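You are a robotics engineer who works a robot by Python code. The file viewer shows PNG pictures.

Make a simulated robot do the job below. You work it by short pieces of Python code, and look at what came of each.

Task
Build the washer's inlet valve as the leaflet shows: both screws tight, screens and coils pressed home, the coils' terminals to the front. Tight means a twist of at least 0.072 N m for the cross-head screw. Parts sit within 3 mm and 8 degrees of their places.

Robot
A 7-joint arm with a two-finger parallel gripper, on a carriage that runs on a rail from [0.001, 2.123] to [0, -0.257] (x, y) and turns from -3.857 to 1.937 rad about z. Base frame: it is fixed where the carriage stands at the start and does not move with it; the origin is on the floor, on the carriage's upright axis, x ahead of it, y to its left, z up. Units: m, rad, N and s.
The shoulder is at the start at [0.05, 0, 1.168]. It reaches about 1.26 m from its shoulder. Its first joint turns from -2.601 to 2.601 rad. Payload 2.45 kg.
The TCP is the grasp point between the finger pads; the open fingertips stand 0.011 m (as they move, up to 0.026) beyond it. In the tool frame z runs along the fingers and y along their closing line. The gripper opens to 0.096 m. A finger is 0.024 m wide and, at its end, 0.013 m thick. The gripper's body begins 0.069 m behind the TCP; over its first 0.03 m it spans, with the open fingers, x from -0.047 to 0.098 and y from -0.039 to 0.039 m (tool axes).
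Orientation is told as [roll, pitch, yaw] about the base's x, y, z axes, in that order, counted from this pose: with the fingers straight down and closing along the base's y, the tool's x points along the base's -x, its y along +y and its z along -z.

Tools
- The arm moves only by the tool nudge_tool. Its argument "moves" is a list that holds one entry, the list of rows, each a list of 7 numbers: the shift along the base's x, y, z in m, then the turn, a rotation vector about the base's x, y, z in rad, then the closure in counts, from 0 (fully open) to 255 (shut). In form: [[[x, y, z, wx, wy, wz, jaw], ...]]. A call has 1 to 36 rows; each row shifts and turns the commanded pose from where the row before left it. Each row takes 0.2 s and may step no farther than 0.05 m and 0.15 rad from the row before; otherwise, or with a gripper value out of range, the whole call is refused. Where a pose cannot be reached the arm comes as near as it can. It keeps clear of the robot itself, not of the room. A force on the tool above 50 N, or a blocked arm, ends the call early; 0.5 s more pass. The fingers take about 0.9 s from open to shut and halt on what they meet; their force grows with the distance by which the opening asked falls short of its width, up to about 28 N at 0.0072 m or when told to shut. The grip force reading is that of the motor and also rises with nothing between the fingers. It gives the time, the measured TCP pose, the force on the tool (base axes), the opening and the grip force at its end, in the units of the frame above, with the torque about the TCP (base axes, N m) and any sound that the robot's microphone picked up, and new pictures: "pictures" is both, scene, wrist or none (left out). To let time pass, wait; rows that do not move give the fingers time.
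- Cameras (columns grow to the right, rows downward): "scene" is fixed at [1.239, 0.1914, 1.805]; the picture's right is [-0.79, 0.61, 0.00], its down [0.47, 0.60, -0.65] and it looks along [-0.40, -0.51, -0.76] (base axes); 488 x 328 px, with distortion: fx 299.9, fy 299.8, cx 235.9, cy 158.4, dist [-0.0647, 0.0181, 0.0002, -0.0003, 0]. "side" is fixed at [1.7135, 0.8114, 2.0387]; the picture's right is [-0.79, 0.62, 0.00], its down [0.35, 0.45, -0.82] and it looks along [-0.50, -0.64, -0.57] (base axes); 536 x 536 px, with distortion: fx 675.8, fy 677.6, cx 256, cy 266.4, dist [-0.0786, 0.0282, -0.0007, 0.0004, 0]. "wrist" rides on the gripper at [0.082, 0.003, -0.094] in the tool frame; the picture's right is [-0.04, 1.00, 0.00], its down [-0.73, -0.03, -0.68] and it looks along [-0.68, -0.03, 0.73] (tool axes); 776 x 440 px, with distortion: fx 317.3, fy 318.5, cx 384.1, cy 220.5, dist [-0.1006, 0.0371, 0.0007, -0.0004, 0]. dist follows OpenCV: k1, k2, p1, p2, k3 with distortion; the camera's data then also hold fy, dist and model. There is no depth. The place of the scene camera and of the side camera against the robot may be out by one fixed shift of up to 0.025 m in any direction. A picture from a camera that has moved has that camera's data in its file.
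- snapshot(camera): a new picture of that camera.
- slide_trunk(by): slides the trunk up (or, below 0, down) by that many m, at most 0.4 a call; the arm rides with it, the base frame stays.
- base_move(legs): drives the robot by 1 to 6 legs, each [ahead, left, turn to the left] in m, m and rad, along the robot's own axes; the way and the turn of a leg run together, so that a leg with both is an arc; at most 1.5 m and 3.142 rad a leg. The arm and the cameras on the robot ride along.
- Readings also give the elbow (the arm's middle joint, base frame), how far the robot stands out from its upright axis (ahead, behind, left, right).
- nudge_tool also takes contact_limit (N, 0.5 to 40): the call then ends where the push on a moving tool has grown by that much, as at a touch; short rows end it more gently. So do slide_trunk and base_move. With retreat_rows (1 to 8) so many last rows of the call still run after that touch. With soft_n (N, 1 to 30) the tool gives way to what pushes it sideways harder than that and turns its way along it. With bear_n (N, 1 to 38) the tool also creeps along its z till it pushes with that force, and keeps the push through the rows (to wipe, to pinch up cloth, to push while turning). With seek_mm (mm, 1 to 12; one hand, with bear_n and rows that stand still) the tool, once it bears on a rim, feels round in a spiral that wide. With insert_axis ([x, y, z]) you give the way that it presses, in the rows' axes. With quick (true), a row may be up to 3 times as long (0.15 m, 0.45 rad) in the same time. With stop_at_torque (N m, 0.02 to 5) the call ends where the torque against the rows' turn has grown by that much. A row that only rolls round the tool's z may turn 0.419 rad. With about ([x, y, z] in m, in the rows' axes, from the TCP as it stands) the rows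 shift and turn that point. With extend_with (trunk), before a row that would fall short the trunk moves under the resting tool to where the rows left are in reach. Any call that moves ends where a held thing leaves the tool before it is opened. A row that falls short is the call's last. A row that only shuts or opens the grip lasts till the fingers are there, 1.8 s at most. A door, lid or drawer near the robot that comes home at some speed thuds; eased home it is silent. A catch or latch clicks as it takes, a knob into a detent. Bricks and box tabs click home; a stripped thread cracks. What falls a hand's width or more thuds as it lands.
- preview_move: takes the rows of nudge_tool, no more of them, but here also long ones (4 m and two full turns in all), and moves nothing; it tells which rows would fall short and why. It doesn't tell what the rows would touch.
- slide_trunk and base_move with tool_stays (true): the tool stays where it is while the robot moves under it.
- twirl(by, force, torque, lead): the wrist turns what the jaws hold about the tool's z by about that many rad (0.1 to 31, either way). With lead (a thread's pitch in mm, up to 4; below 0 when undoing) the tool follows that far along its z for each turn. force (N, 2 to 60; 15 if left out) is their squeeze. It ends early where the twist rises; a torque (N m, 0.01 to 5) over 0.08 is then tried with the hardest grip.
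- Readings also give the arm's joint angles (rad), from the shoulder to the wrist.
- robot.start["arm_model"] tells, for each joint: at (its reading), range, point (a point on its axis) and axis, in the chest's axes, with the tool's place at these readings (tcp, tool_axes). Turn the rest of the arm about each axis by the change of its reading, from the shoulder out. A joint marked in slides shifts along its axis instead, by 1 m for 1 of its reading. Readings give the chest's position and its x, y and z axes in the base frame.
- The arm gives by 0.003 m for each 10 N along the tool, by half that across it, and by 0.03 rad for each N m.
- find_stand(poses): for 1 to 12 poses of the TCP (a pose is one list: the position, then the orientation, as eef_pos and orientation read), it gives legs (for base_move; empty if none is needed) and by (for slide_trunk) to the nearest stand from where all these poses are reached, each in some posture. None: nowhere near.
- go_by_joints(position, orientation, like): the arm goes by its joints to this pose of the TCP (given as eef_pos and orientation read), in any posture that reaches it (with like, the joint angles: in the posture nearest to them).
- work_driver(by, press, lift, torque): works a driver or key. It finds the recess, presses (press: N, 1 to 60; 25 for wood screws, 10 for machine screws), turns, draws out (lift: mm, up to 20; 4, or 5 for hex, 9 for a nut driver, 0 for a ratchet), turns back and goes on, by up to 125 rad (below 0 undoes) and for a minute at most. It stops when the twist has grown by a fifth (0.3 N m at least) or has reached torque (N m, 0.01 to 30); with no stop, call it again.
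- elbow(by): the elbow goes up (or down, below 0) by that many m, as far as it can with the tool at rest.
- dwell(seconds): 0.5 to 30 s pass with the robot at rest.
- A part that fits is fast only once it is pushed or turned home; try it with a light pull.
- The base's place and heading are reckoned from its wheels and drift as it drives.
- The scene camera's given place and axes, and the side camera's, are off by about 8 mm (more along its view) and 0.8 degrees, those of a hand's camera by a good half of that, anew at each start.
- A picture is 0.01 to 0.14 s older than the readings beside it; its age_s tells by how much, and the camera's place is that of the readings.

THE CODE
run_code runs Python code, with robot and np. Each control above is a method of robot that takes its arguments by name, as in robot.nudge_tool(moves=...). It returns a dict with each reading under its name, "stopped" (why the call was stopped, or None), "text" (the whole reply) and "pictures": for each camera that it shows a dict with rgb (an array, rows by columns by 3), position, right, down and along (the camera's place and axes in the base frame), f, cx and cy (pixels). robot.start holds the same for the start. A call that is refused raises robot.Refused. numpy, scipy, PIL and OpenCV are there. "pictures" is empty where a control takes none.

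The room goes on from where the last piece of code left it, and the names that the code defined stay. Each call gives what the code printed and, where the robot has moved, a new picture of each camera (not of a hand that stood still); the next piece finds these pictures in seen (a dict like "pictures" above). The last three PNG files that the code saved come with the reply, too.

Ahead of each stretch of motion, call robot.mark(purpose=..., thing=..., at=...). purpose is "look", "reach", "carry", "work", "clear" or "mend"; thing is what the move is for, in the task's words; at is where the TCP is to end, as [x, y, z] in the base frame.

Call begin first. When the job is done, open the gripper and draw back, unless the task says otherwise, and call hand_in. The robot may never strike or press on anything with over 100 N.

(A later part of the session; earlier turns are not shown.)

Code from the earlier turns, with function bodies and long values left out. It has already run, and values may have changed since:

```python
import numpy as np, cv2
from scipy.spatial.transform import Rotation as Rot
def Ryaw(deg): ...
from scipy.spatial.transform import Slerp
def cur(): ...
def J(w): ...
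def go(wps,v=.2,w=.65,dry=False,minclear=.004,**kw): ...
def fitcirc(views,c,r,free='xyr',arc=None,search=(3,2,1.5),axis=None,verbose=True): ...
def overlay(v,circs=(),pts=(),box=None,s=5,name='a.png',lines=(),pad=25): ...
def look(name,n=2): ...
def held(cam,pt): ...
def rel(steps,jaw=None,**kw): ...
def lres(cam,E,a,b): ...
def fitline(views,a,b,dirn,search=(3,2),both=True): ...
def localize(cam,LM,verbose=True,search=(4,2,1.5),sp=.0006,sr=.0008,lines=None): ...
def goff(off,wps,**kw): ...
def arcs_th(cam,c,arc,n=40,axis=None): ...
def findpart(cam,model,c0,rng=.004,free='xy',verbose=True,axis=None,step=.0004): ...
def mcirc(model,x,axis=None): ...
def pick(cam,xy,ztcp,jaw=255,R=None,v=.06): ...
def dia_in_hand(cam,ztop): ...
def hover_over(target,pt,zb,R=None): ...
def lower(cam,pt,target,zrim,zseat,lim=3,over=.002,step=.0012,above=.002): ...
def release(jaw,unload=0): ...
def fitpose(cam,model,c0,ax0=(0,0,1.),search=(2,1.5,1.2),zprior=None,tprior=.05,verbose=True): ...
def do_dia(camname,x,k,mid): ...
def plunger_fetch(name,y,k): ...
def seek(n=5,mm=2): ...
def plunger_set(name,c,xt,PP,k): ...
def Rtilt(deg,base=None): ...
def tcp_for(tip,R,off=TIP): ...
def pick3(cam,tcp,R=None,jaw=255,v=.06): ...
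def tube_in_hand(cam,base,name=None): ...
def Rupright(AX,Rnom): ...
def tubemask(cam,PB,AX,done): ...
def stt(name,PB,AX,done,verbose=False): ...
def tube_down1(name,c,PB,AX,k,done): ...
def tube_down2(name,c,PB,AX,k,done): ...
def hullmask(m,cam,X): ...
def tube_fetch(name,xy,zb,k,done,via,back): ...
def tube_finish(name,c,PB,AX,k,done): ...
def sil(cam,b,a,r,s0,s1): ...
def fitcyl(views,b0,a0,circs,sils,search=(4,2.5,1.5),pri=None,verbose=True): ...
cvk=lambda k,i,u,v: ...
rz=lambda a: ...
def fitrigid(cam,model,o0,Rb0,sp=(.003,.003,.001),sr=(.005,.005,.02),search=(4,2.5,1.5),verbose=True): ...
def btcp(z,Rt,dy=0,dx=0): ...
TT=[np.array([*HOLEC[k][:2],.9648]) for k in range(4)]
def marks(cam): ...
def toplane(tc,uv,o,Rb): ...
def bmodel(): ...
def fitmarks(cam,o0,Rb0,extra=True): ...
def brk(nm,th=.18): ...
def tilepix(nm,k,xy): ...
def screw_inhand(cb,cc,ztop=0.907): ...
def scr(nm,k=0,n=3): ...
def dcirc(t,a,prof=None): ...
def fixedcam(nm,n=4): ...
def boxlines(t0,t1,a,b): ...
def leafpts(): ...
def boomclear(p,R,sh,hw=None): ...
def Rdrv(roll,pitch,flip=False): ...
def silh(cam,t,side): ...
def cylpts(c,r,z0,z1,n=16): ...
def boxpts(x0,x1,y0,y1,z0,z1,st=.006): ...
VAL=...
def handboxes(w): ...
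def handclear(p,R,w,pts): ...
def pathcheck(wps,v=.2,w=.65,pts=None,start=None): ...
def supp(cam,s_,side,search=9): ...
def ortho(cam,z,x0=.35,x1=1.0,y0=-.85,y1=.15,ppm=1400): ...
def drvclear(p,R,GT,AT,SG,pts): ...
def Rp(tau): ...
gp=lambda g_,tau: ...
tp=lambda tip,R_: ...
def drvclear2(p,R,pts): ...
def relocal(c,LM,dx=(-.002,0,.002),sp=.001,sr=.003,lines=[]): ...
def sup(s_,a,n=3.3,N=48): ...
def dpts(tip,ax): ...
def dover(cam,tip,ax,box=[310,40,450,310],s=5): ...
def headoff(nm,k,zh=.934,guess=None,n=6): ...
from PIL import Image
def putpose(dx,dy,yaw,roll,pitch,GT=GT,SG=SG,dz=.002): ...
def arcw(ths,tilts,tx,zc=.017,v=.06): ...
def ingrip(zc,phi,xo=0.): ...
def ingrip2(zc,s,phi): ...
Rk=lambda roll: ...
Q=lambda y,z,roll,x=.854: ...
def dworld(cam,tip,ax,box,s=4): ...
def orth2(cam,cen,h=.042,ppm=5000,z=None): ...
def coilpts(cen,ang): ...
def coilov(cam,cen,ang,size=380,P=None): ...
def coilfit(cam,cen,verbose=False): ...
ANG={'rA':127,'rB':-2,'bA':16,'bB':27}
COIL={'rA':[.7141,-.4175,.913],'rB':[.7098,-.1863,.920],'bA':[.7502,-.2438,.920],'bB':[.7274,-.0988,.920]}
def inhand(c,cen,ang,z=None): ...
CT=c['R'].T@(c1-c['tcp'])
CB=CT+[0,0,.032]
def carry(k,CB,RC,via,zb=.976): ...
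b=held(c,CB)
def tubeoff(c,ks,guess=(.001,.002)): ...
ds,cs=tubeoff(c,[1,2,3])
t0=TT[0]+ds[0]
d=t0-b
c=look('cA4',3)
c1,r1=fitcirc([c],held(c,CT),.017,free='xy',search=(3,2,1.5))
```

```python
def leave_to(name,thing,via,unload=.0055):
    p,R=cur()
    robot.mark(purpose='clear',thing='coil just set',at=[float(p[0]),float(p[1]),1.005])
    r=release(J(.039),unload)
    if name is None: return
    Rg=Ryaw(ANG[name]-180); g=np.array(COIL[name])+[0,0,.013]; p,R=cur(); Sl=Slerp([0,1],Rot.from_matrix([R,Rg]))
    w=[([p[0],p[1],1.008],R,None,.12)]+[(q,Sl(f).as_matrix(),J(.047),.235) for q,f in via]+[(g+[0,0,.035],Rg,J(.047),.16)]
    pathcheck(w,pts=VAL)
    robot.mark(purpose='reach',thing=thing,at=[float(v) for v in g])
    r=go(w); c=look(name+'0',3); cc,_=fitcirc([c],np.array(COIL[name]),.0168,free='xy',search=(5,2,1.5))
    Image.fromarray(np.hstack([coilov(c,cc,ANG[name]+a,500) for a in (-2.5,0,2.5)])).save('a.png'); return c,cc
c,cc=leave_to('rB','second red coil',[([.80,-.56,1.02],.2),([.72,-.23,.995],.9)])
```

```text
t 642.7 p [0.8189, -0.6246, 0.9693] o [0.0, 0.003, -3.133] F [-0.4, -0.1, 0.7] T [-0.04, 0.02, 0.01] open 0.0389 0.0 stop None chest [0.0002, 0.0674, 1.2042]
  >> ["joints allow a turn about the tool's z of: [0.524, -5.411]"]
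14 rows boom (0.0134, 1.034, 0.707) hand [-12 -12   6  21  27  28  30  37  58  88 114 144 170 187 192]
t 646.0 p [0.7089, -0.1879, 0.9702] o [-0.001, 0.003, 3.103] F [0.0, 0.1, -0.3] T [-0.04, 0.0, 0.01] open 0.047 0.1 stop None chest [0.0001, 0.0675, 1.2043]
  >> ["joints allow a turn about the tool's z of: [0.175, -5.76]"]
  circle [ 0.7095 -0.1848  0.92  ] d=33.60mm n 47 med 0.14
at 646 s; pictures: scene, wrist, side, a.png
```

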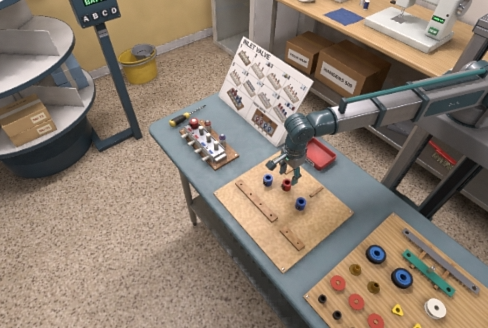

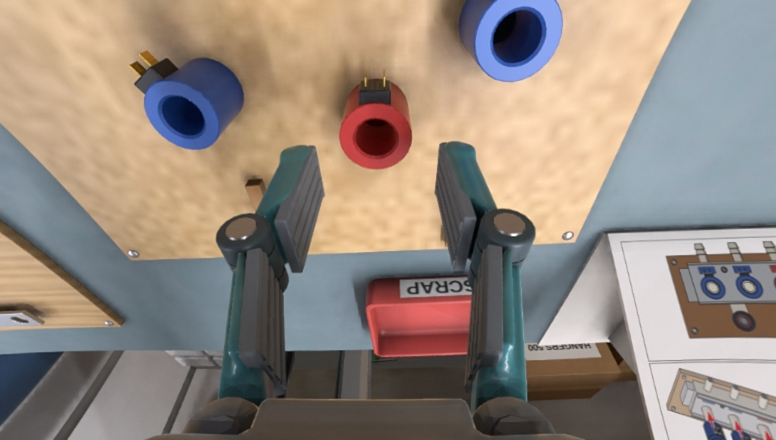

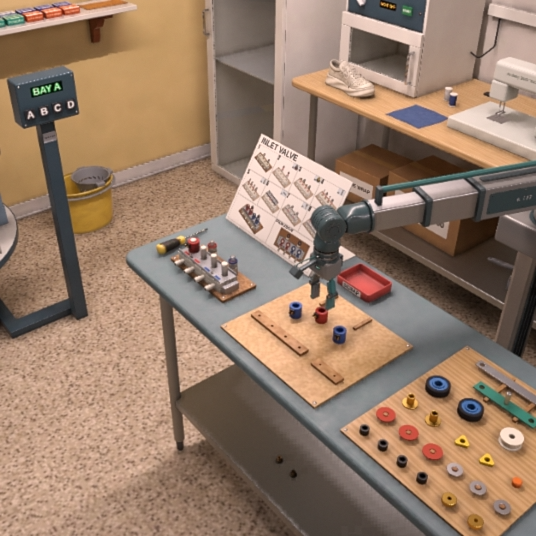

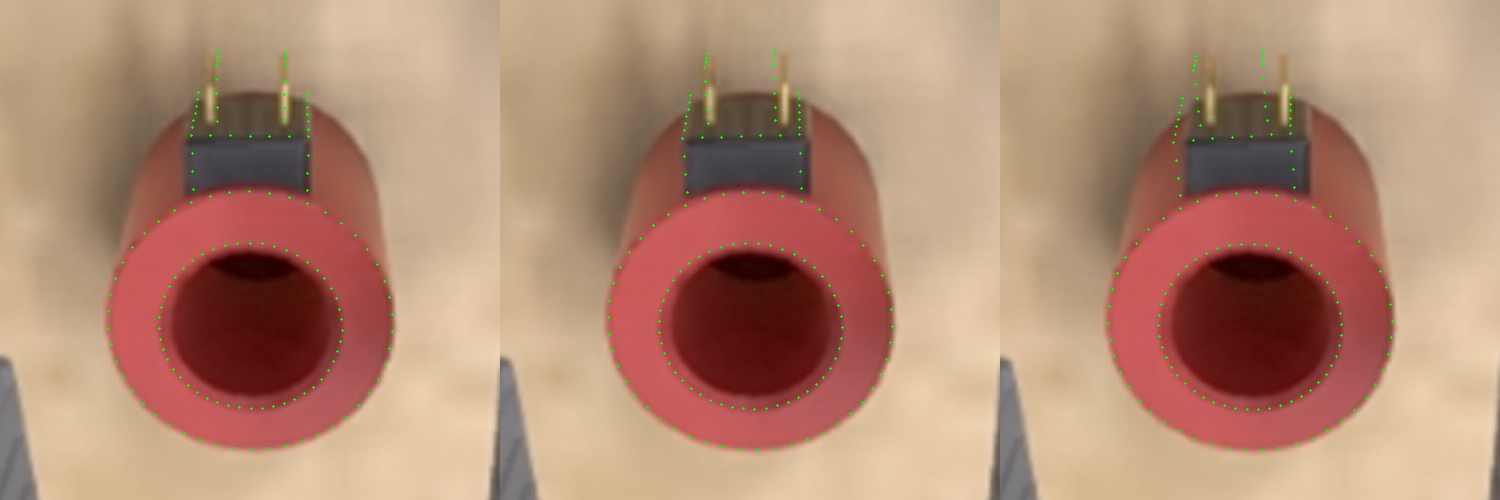

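```python
def take(c,cc,ang,nm):
    r=pick3(c,[cc[0],cc[1],cc[2]+.013],R=Ryaw(ang-180)); c=look(nm,3)
    c1,r1=fitcirc([c],np.r_[c['tcp'][:2],cc[2]],.0107,free='xy',search=(4,2,1.5)); CT=c['R'].T@(c1-c['tcp']); print('in tool',CT.round(4))
    xa=np.degrees(np.arctan2(c['R'][1,0],c['R'][0,0])); print('x_t angle',xa)
    Image.fromarray(np.hstack([coilov(c,c1,xa+a,500) for a in (-2,0,2)])).save('a.png'); return CT
CT=take(c,cc,-3.7,'rB1')
```

```text
t 648.2 p [0.71, -0.1853, 0.9319] o [0.005, -0.002, 3.077] F [-0.4, -0.1, 0.7] T [0.02, 0.01, -0.01] open 0.0338 28.0 stop None chest [0.0001, 0.0675, 1.2043]
  >> ['mean force: [0.04, 0.0, -0.03]', "joints allow a turn about the tool's z of: [0.175, -5.76]"]
  circle [ 0.7087 -0.1846  0.92  ] d=21.40mm n 31 med 0.09
in tool [-0.0013 -0.0001  0.0127]
x_t angle -3.656904031054667
at 648 s; pictures: scene, wrist, side, a.png
```

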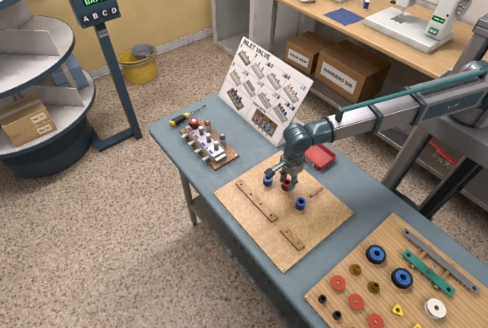

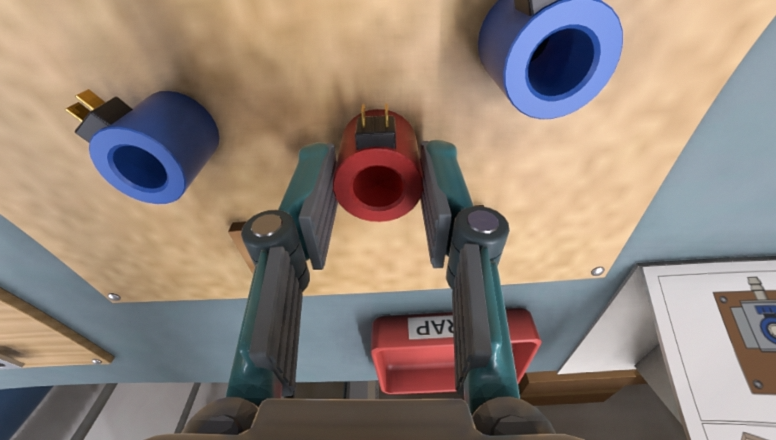

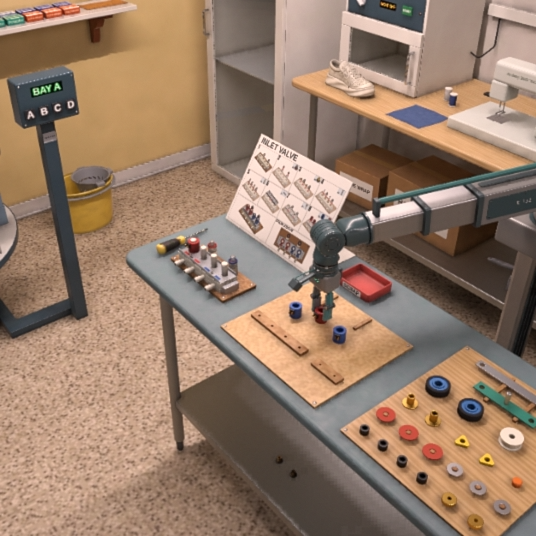

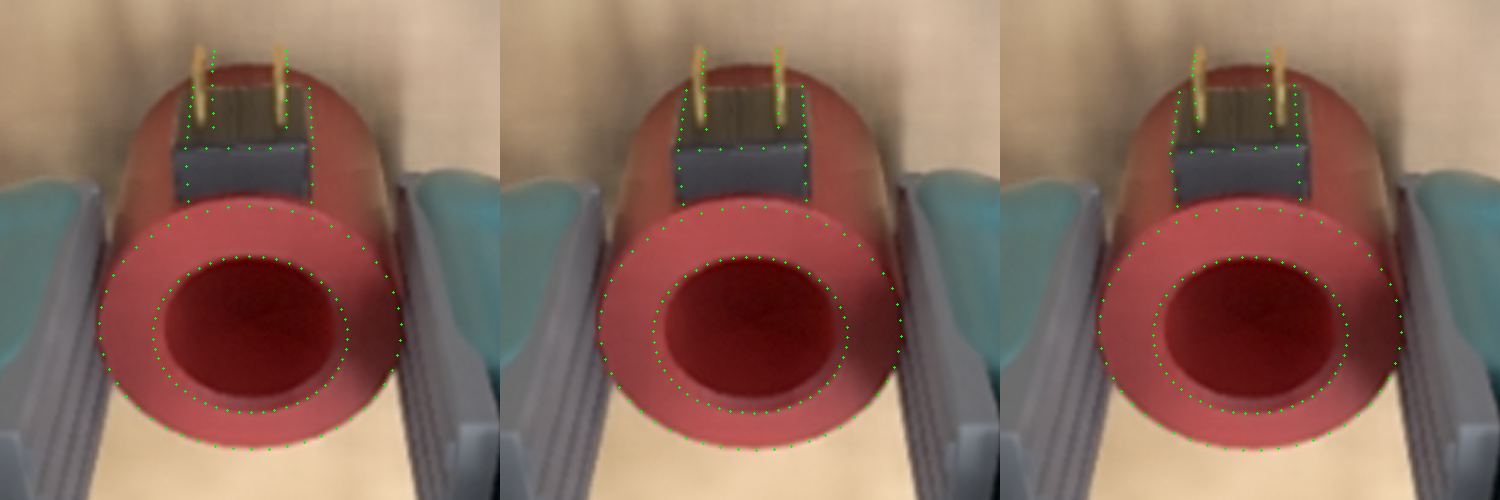

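```python
def cyl(cen,r=.017,h=.032):
    th=np.linspace(0,2*np.pi,24,endpoint=False); return np.vstack([np.c_[cen[0]+r*np.cos(th),cen[1]+r*np.sin(th),np.full(24,cen[2]-z)] for z in (0,h/2,h)])
CT=CT+[.0003,0,0]; CB=CT+[0,0,.032]; RC=Ryaw(-180.4)
OB2=np.vstack([VAL,cyl(COIL['bA']),cyl(COIL['bB']),cyl([*TT[0][:2],.96])])
TO=np.array([.0002,.0013,0])
def carry(k,CB,RC,via,zb=.976,up=.045):
    p,R=cur(); Sl=Slerp([0,1],Rot.from_matrix([R,RC])); h=hover_over(TT[k]+TO,CB,zb,RC)
    w=[(p+[0,0,up],R,None,.14)]+[(q,Sl(f).as_matrix(),None,.235) for q,f in via]+[(h+[-.002,.008,.006],RC,None,.22),(h,RC,None,.06)]
    Pp,Rr,Jj=pathcheck(w,w=.7,pts=OB2)
    cl=[]
    for a,b in zip(Pp,Rr):
        q=(OB2-a)@b; e=np.c_[np.hypot(q[:,0]-CB[0],q[:,1])-.022,np.maximum(q[:,2]-CB[2],CB[2]-.032-q[:,2])]; cl.append(int(1000*np.linalg.norm(np.maximum(e,0),axis=1).min()))
    print('coil clear',cl); assert min(cl)>8; return w
w6=carry(1,CB,RC,[([.76,-.38,1.025],.6)])
robot.mark(purpose='carry',thing='second red coil',at=[float(TT[1][0]),float(TT[1][1]),.973])
r=go(w6,w=.7); c=look('rB2',4); b=held(c,CB); print('coil bottom',b)
ds,cs=tubeoff(c,[0,2,3]); t0=TT[1]+ds[:2].mean(0); print('tube',t0,'d',t0-b)
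overlay(c,cs+[(np.r_[t0[:2],.9265],.0088),(b,.017),(held(c,CT),.017)],box=[130,60,540,230],s=3,name='a.png');
```

```text
13 rows boom (0.0506, 1.0023, 0.7083) hand [26 32 39 39 48 64 98 81 49 37 36 36 32 30]
coil clear [32, 32, 30, 20, 29, 43, 79, 64, 35, 16, 16, 16, 13, 10]
t 651.3 p [0.8221, -0.573, 1.0222] o [-0.003, 0.002, 3.131] F [0.0, 0.4, -0.7] T [0.0, 0.06, -0.02] open 0.0338 27.6 stop None chest [0.0002, 0.0675, 1.2043]
  >> ["joints allow a turn about the tool's z of: [0.524, -5.411]"]
coil bottom [ 0.82119078 -0.57208822  0.97708947]
0 [0.4 3.2 0. ]
2 [-0.2  1.3  0. ]
3 [0.1 0.6 0. ]
tube [ 0.81927341 -0.5718015   0.9648    ] d [-0.00191737  0.00028671 -0.01228947]
a.png box [130, 60, 540, 230] s 3
at 651 s; pictures: scene, wrist, side, a.png
```

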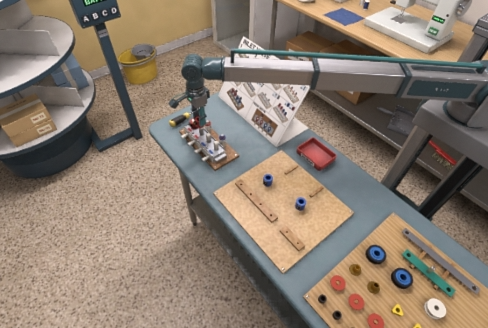

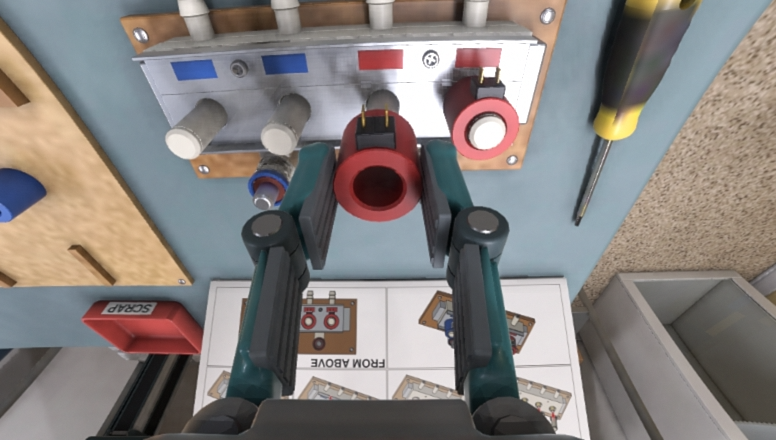

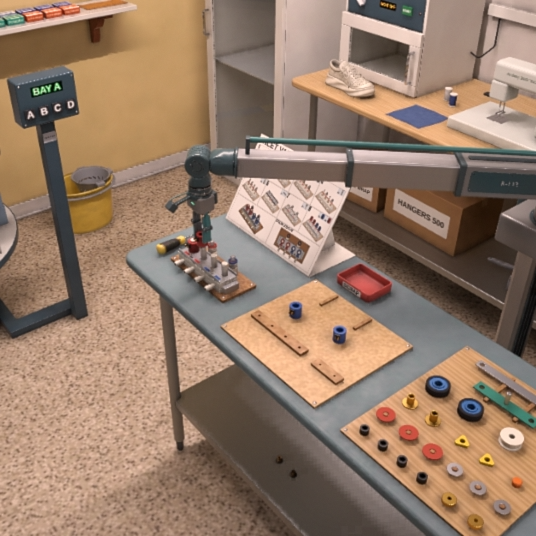

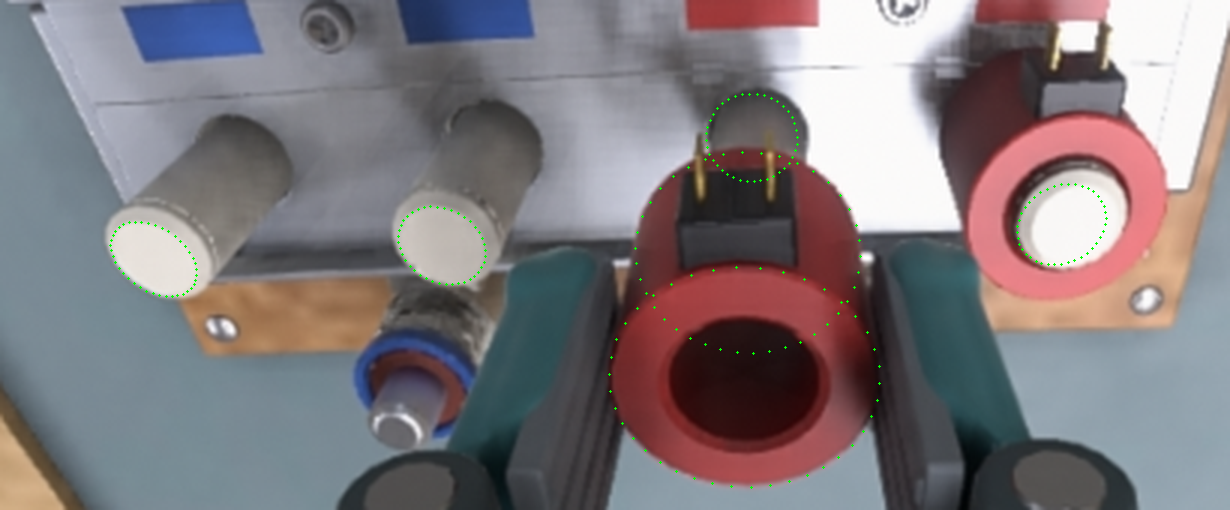

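```python
def seat(d,b,thing,lim=8):
    p,_=cur(); robot.mark(purpose='work',thing=thing,at=[float(p[0]+d[0]),float(p[1]+d[1]),float(p[2]-(b[2]-.9275))])
    tot=b[2]-.9275
    return rel([((d[0],d[1],-.008),2),((0,0,-(tot-.012)),8),((0,0,-.014),5)],contact_limit=lim)
r=seat([-.0018,-.0005],b,'second red coil (press home)')
c=look('rB3',3); print('coil bottom',held(c,CB))
c1,r1=fitcirc([c],held(c,CT),.0168,free='xy',search=(3,2,1.5))
Image.fromarray(np.hstack([coilov(c,c1,a,500) for a in (-2,0,2)])).save('a.png')
```

```text
t 654.6 p [0.8193, -0.573, 0.9696] o [-0.001, 0.005, 3.13] F [0.5, 0.1, 1.3] T [-0.12, -0.06, 0.03] open 0.0338 27.2 stop stopped in row 14: the force on the tool changed by as much as was asked; the commanded pose now lies on the row's line, as far along as the tool got chest [0.0001, 0.0676, 1.2041]
  >> ["joints allow a turn about the tool's z of: [0.524, -5.411]", 'heard: snap', "stopped in row 14: the force on the tool changed by as much as was asked; the commanded pose now lies on the row's line, as far along as the tool got"]
coil bottom [ 0.81860008 -0.57166082  0.92541039]
  circle [ 0.8187 -0.5715  0.9574] d=33.60mm n 47 med 0.35
at 655 s; pictures: scene, wrist, side, a.png
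```

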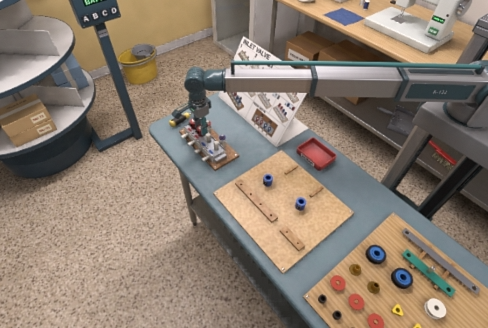

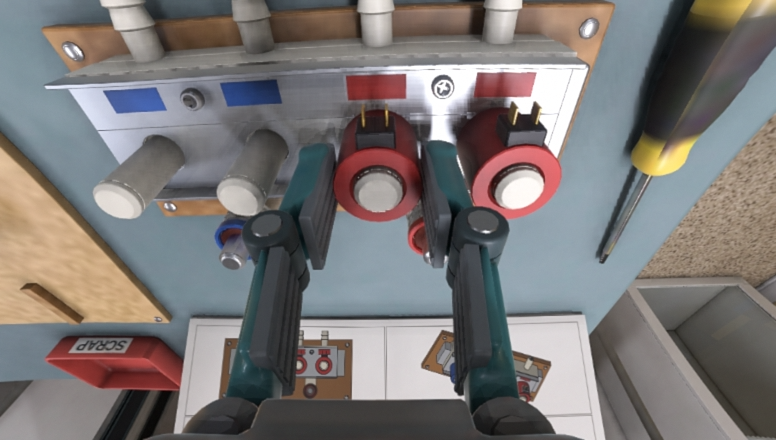

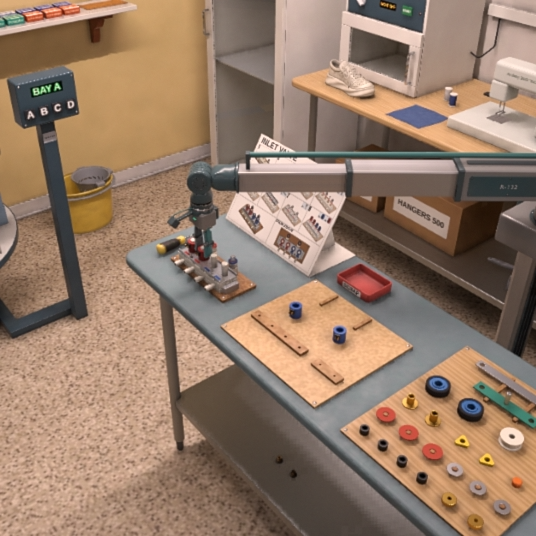

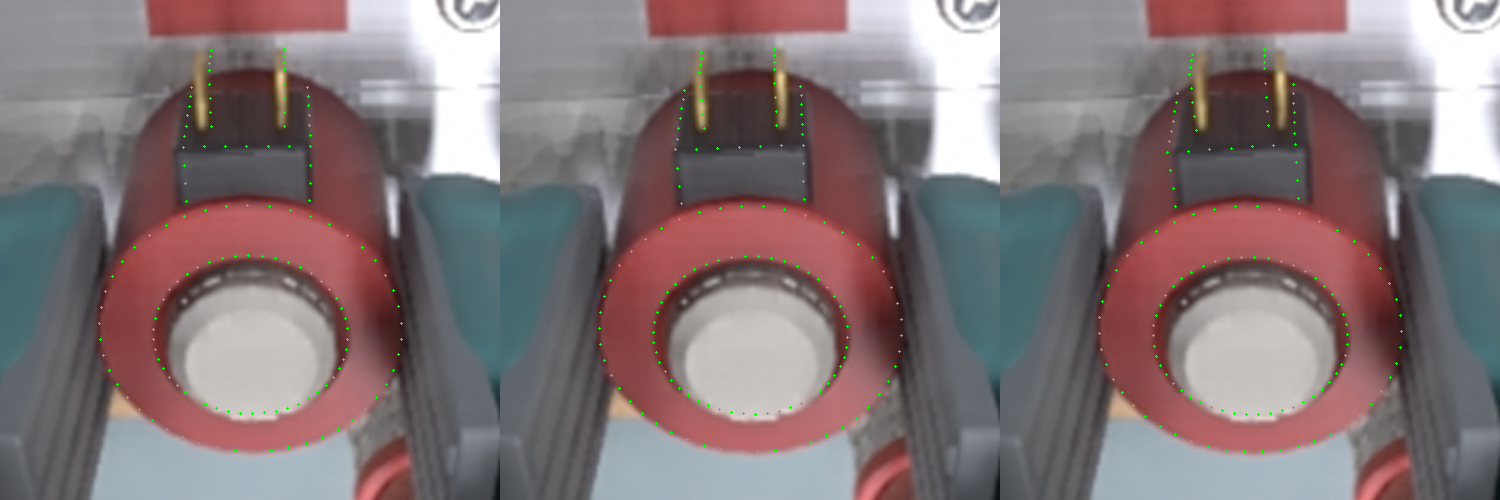

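```python
c,cc=leave_to('bA','first blue coil',[([.805,-.51,1.02],.2),([.757,-.28,.995],.9)],unload=0)
```

```text
t 655.4 p [0.8189, -0.5746, 0.9711] o [-0.004, -0.004, 3.13] F [0.5, -0.1, -0.5] T [0.01, 0.01, 0.0] open 0.0389 0.0 stop None chest [0.0001, 0.0675, 1.2043]
  >> ['mean force: [-0.1, -0.27, 0.12]', "joints allow a turn about the tool's z of: [0.524, -5.411]"]
11 rows boom (0.0331, 1.003, 0.7664) hand [-12 -12   9  23  27  23  31  65  97 120 133 137]
t 658.3 p [0.7512, -0.2425, 0.9696] o [0.002, 0.0, -2.857] F [-0.6, 0.2, 0.0] T [-0.02, -0.01, 0.01] open 0.0469 0.1 stop None chest [0.0001, 0.0675, 1.2043]
  >> ["joints allow a turn about the tool's z of: [0.524, -5.411]"]
  circle [ 0.7496 -0.2435  0.92  ] d=33.60mm n 48 med 0.22
at 658 s; pictures: scene, wrist, side, a.png
```

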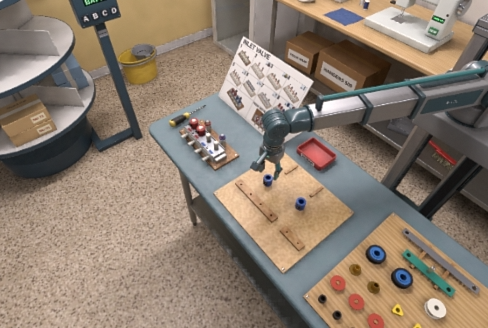

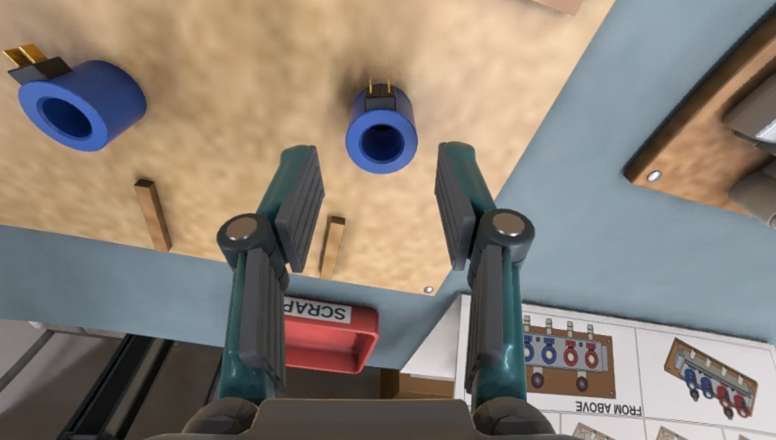

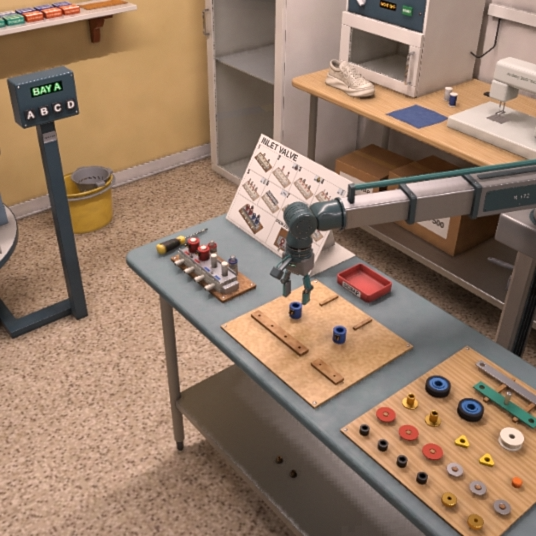

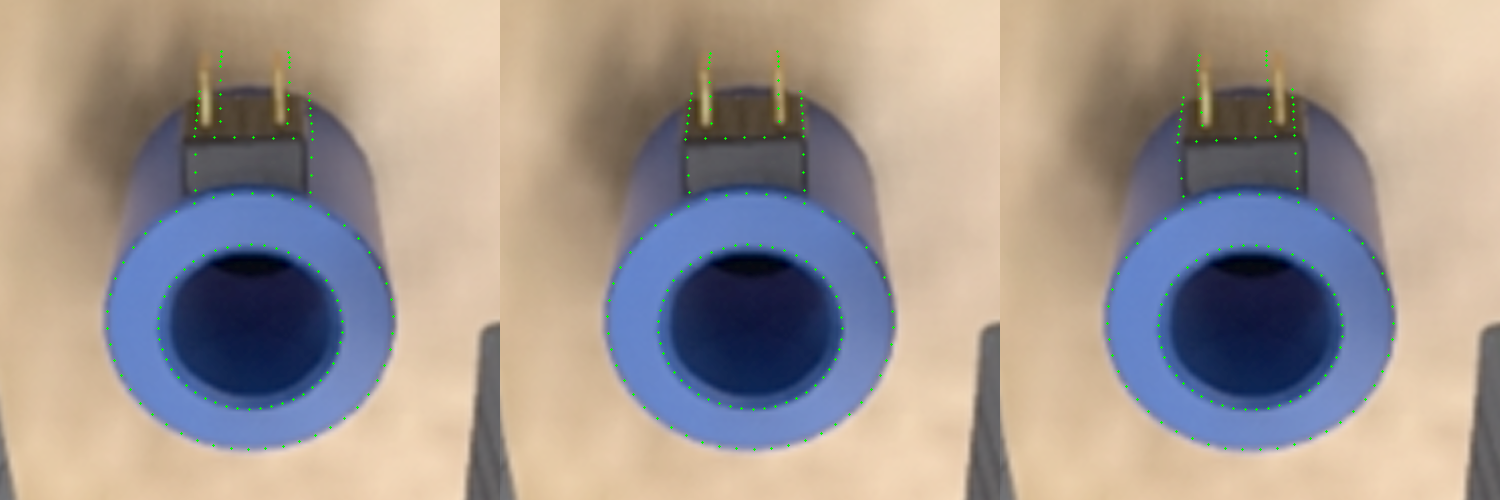

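```python
CT=take(c,cc,16.5,'bA1')
```

```text
t 660.6 p [0.7502, -0.2437, 0.931] o [0.002, 0.002, -2.857] F [0.3, -0.9, 0.5] T [-0.01, 0.02, 0.0] open 0.0337 27.9 stop None chest [0.0001, 0.0675, 1.2043]
  >> ['mean force: [0.08, -0.22, 0.07]', "joints allow a turn about the tool's z of: [0.524, -5.411]"]
  circle [ 0.7505 -0.2429  0.92  ] d=21.40mm n 43 med 0.16
in tool [ 0.0004 -0.0002  0.0109]
x_t angle 16.33955814480319
at 661 s; pictures: scene, wrist, side, a.png
```

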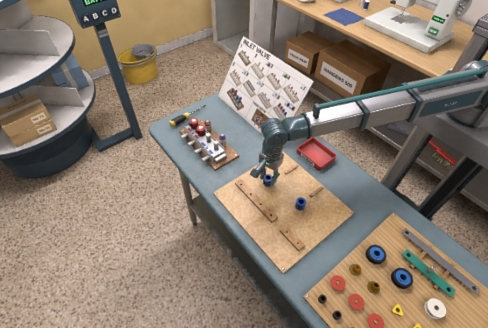

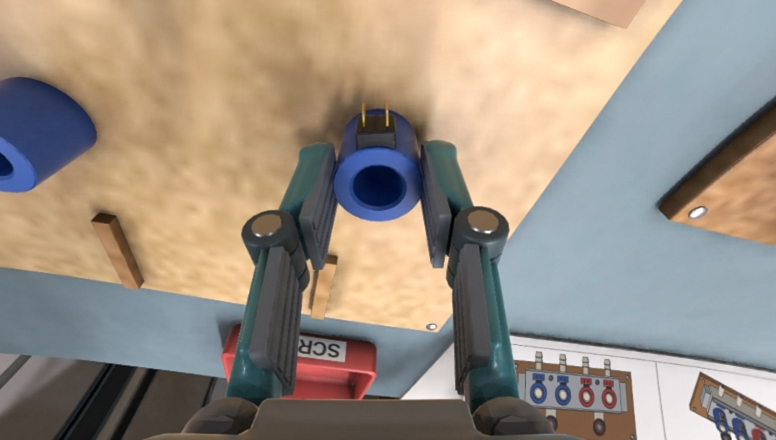

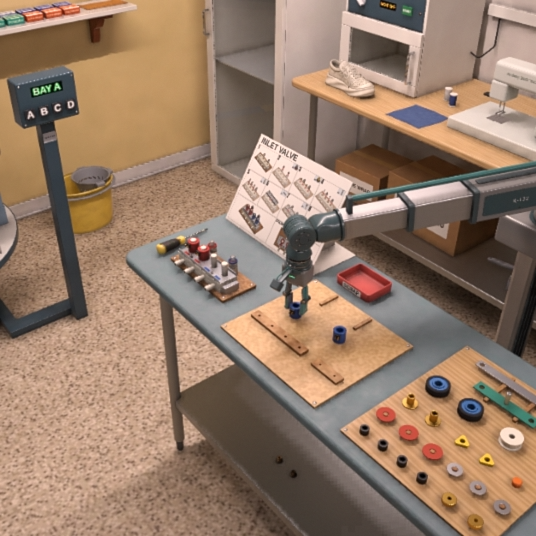

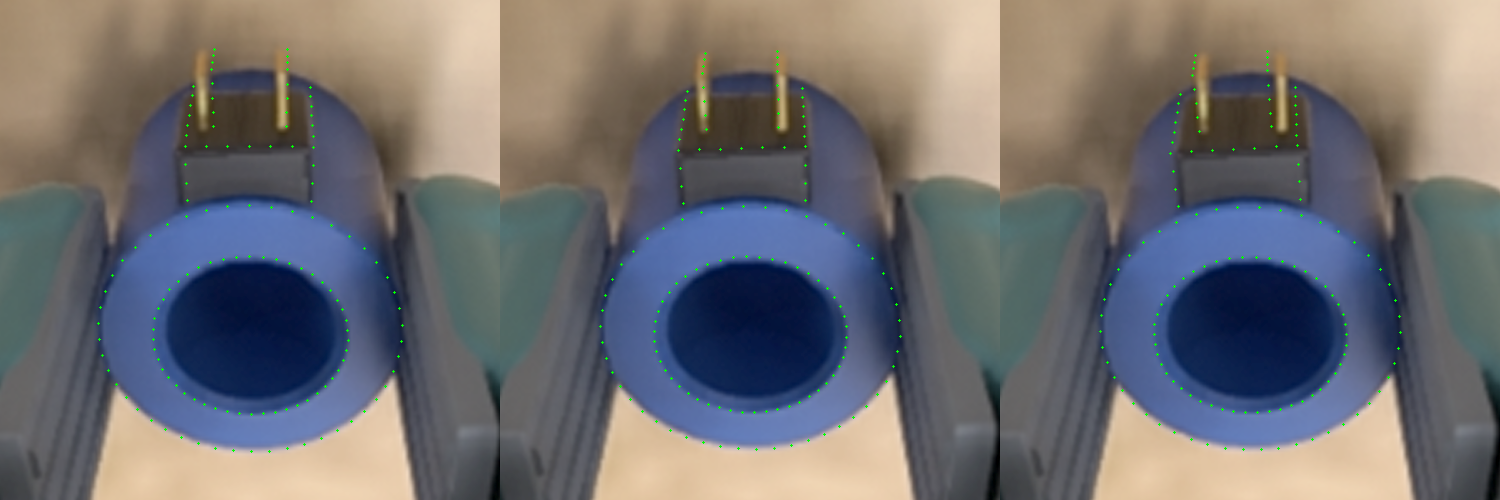

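```python
CT=np.array([-.0002,-.0002,.0117]); CB=CT+[0,0,.032]; RC=Ryaw(-180.0)
OB2=np.vstack([VAL,cyl(COIL['bB']),cyl([*TT[0][:2],.96]),cyl([*TT[1][:2],.96])])
TO=np.array([-.0003,.001,0])
w6=carry(2,CB,RC,[([.79,-.39,1.028],.65)],up=.03)
robot.mark(purpose='carry',thing='first blue coil',at=[float(TT[2][0]),float(TT[2][1]),.971])
r=go(w6,w=.7); c=look('bA2',4); b=held(c,CB); print('coil bottom',b)
ds,cs=tubeoff(c,[3],guess=(0,.001)); t0=TT[2]+ds[0]; print('tube',t0,'d',t0-b)
overlay(c,cs+[(np.r_[t0[:2],.9265],.0088),(TT[1]+ds[0],.0072),(b,.017),(held(c,CT),.017)],box=[230,60,540,230],s=4,name='a.png');
```

```text
10 rows boom (0.0679, 0.9692, 0.767) hand [103 105 123 124 103  83  51  36  35  31  29]
coil clear [107, 107, 119, 109, 86, 64, 34, 18, 16, 13, 10]
t 663.0 p [0.8185, -0.5223, 1.0195] o [-0.002, 0.002, -3.139] F [-0.6, 0.0, -1.6] T [0.02, -0.01, -0.01] open 0.0337 27.9 stop None chest [0.0002, 0.0674, 1.2043]
  >> ["joints allow a turn about the tool's z of: [0.524, -5.411]"]
coil bottom [ 0.81814817 -0.52113999  0.97619633]
3 [0.2 0.8 0. ]
tube [ 0.81953565 -0.52142308  0.9648    ] d [ 0.00138749 -0.00028309 -0.01139633]
a.png box [230, 60, 540, 230] s 4
at 663 s; pictures: scene, wrist, side, a.png
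```

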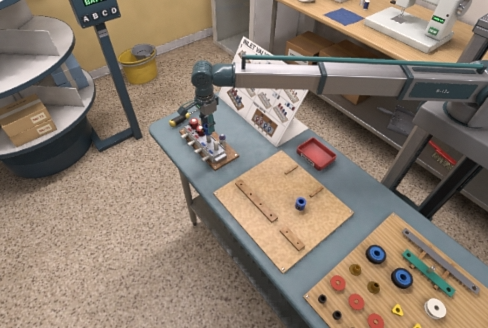

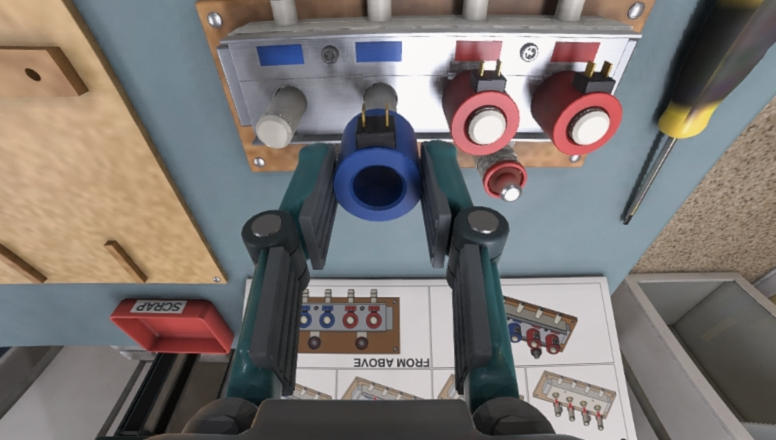

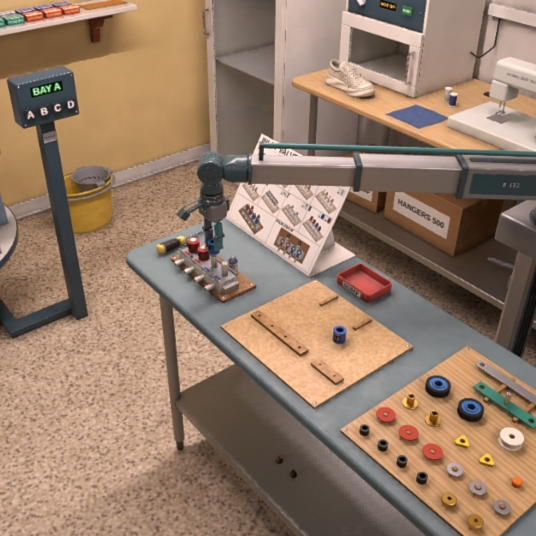

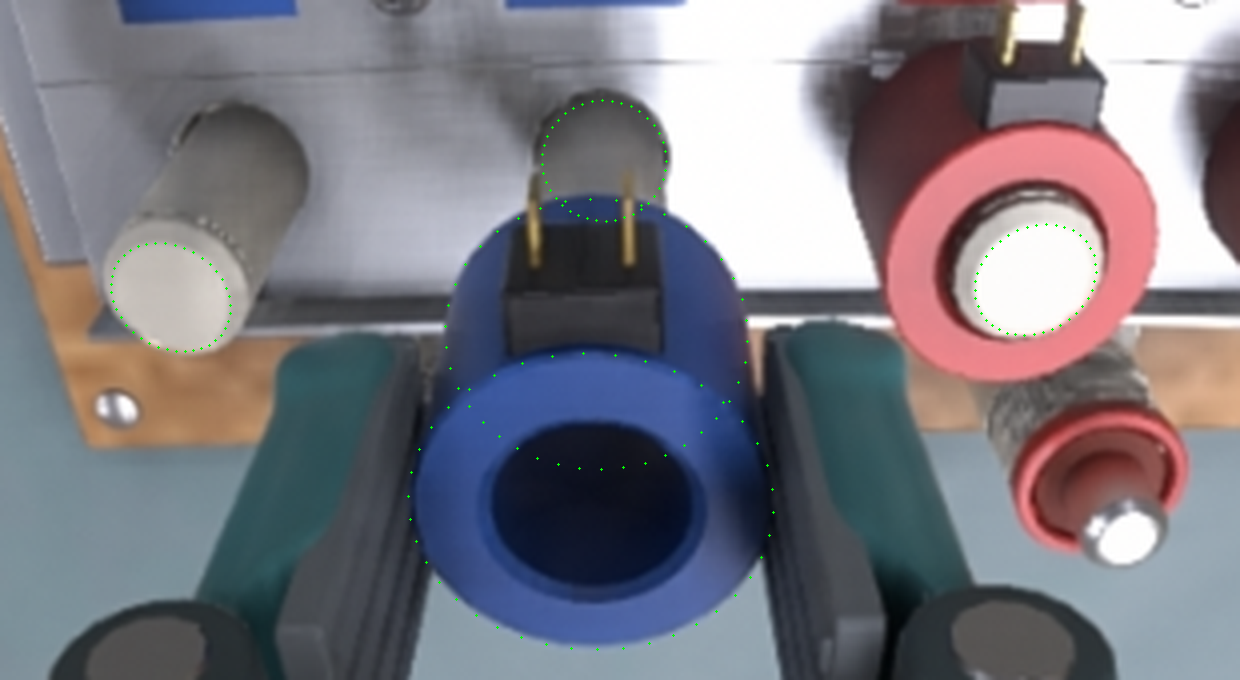

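```python
r=seat([.0015,0.0],b,'first blue coil (press home)')
c=look('bA3',3); print('coil bottom',held(c,CB))
c1,r1=fitcirc([c],held(c,CT),.0168,free='xy',search=(3,2,1.5))
Image.fromarray(np.hstack([coilov(c,c1,a,500) for a in (-2,0,2)])).save('a.png')
```

```text
t 666.5 p [0.8193, -0.521, 0.9711] o [0.0, 0.004, -3.139] F [-0.2, 0.7, 0.6] T [-0.06, -0.05, 0.02] open 0.0337 28.0 stop stopped in row 15: the force on the tool changed by as much as was asked; the commanded pose now lies on the row's line, as far along as the tool got chest [0.0001, 0.0675, 1.2042]
  >> ["joints allow a turn about the tool's z of: [0.524, -5.411]", 'heard: snap', "stopped in row 15: the force on the tool changed by as much as was asked; the commanded pose now lies on the row's line, as far along as the tool got"]
coil bottom [ 0.81929437 -0.52018376  0.92785419]
  circle [ 0.8196 -0.5203  0.9599] d=33.60mm n 45 med 0.20
at 666 s; pictures: scene, wrist, side, a.png
```

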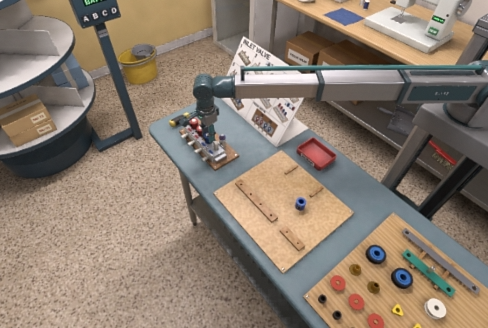

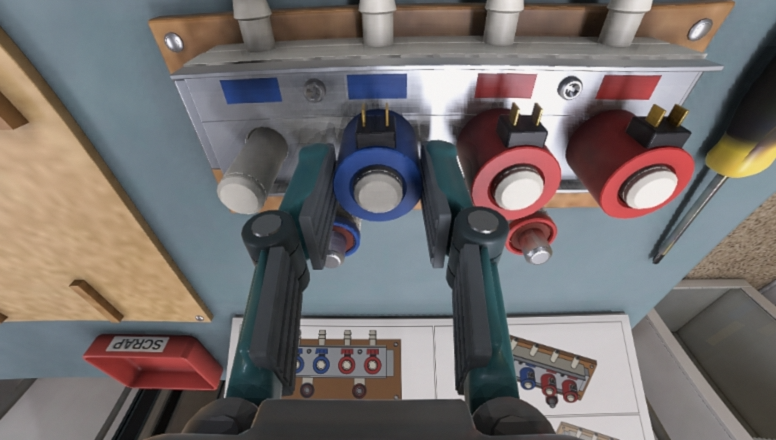

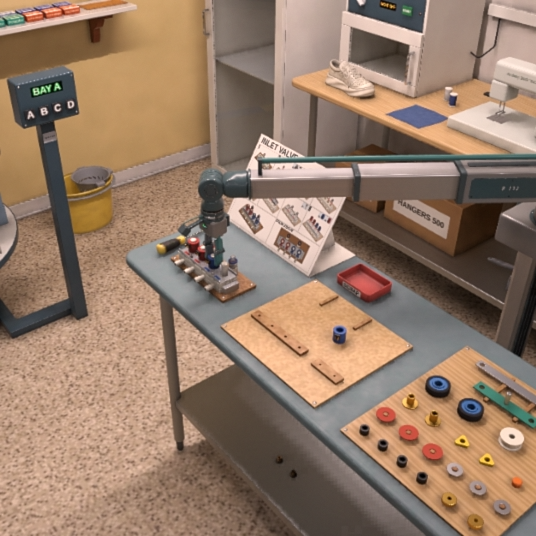

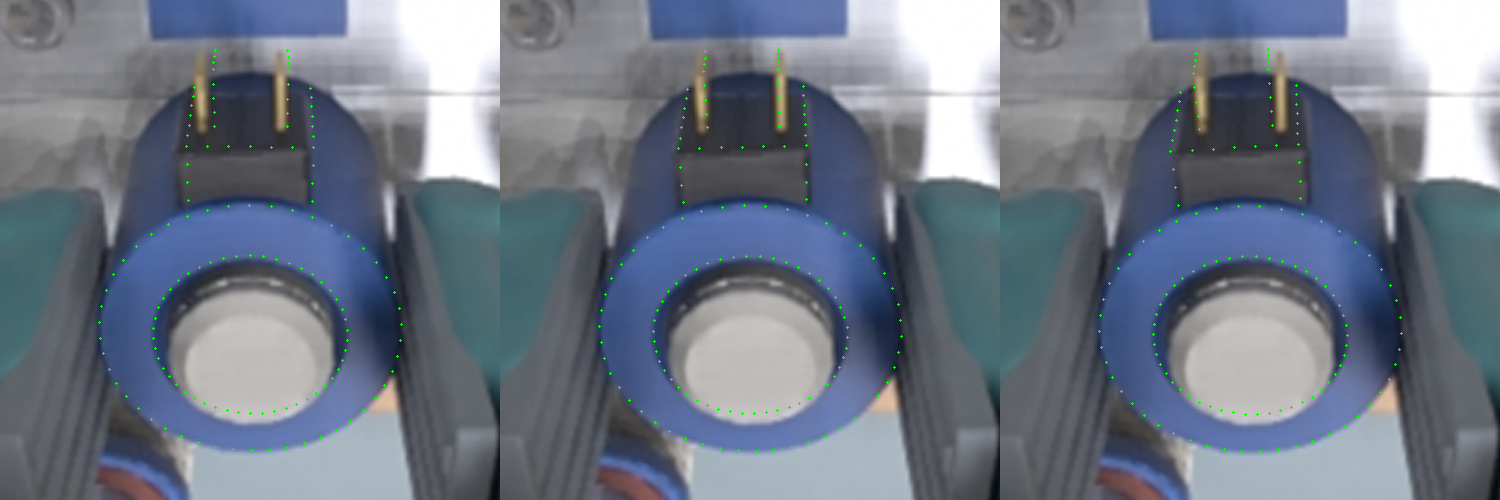

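```python
c,cc=leave_to('bB','second blue coil',[([.805,-.455,1.02],.2),([.735,-.135,.995],.9)],unload=0)
```

```text
t 667.0 p [0.8192, -0.5209, 0.971] o [0.0, 0.004, -3.139] F [0.3, 0.3, 0.7] T [0.04, 0.0, 0.0] open 0.039 0.0 stop None chest [0.0001, 0.0675, 1.2043]
  >> ['mean force: [-0.25, 0.11, 0.57]', "joints allow a turn about the tool's z of: [0.524, -5.411]"]
13 rows boom (0.0559, 0.9678, 0.6977) hand [-12 -12   9  23  28  38  75 108 141 177 217 248 265 270]
t 670.1 p [0.727, -0.1006, 0.9674] o [0.001, -0.005, -2.673] F [-0.7, 0.2, 0.5] T [-0.01, -0.02, -0.04] open 0.046 0.0 stop None chest [0.0001, 0.0674, 1.2043]
  >> ["joints allow a turn about the tool's z of: [0.524, -5.411]"]
  circle [ 0.7273 -0.0977  0.92  ] d=33.60mm n 48 med 0.19
at 670 s; pictures: scene, wrist, side, a.png
```

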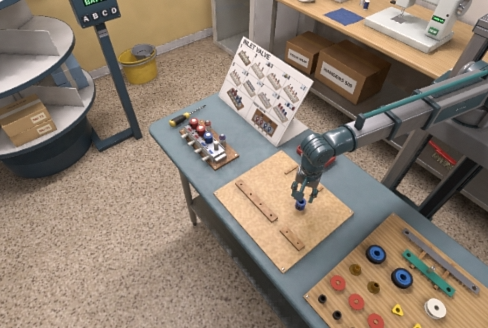

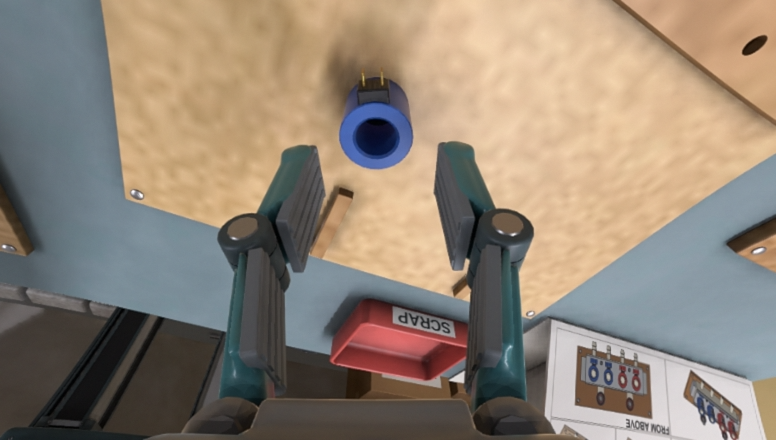

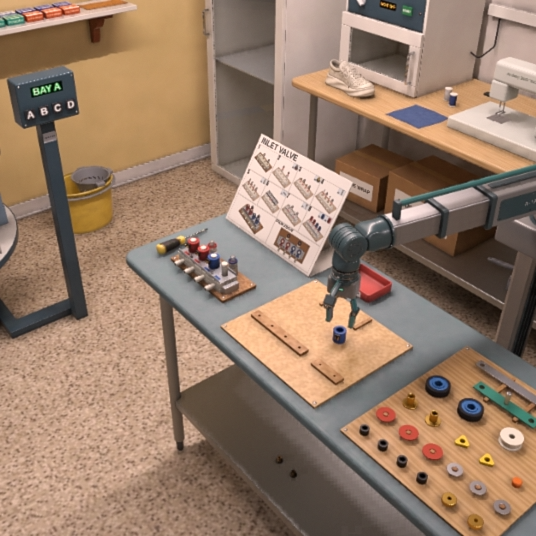

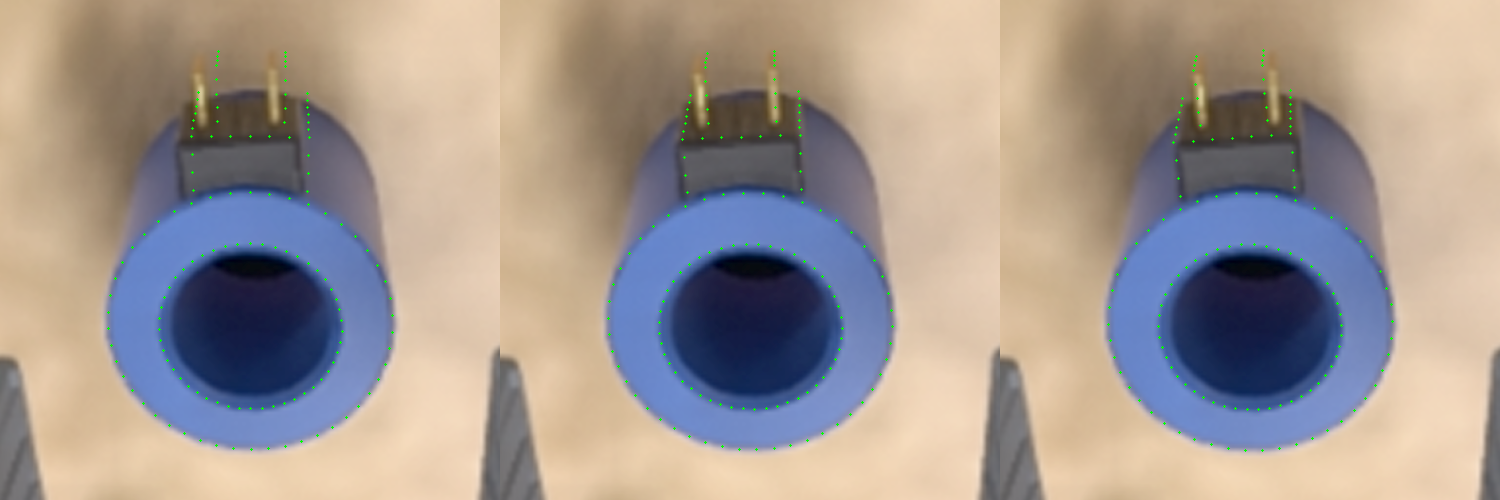

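```python
CT=take(c,cc,28,'bB1')
```

```text
t 672.4 p [0.7278, -0.0973, 0.9319] o [-0.005, 0.002, -2.652] F [-0.1, -1.0, -0.3] T [0.02, 0.03, 0.02] open 0.0341 27.9 stop None chest [0.0001, 0.0675, 1.2043]
  >> ['mean force: [0.08, -0.23, 0.09]', "joints allow a turn about the tool's z of: [0.524, -5.411]"]
  circle [ 0.7265 -0.097   0.92  ] d=21.40mm n 46 med 0.14
in tool [-0.0008 -0.0003  0.0125]
x_t angle 28.02386499197455
at 672 s; pictures: scene, wrist, side, a.png
```

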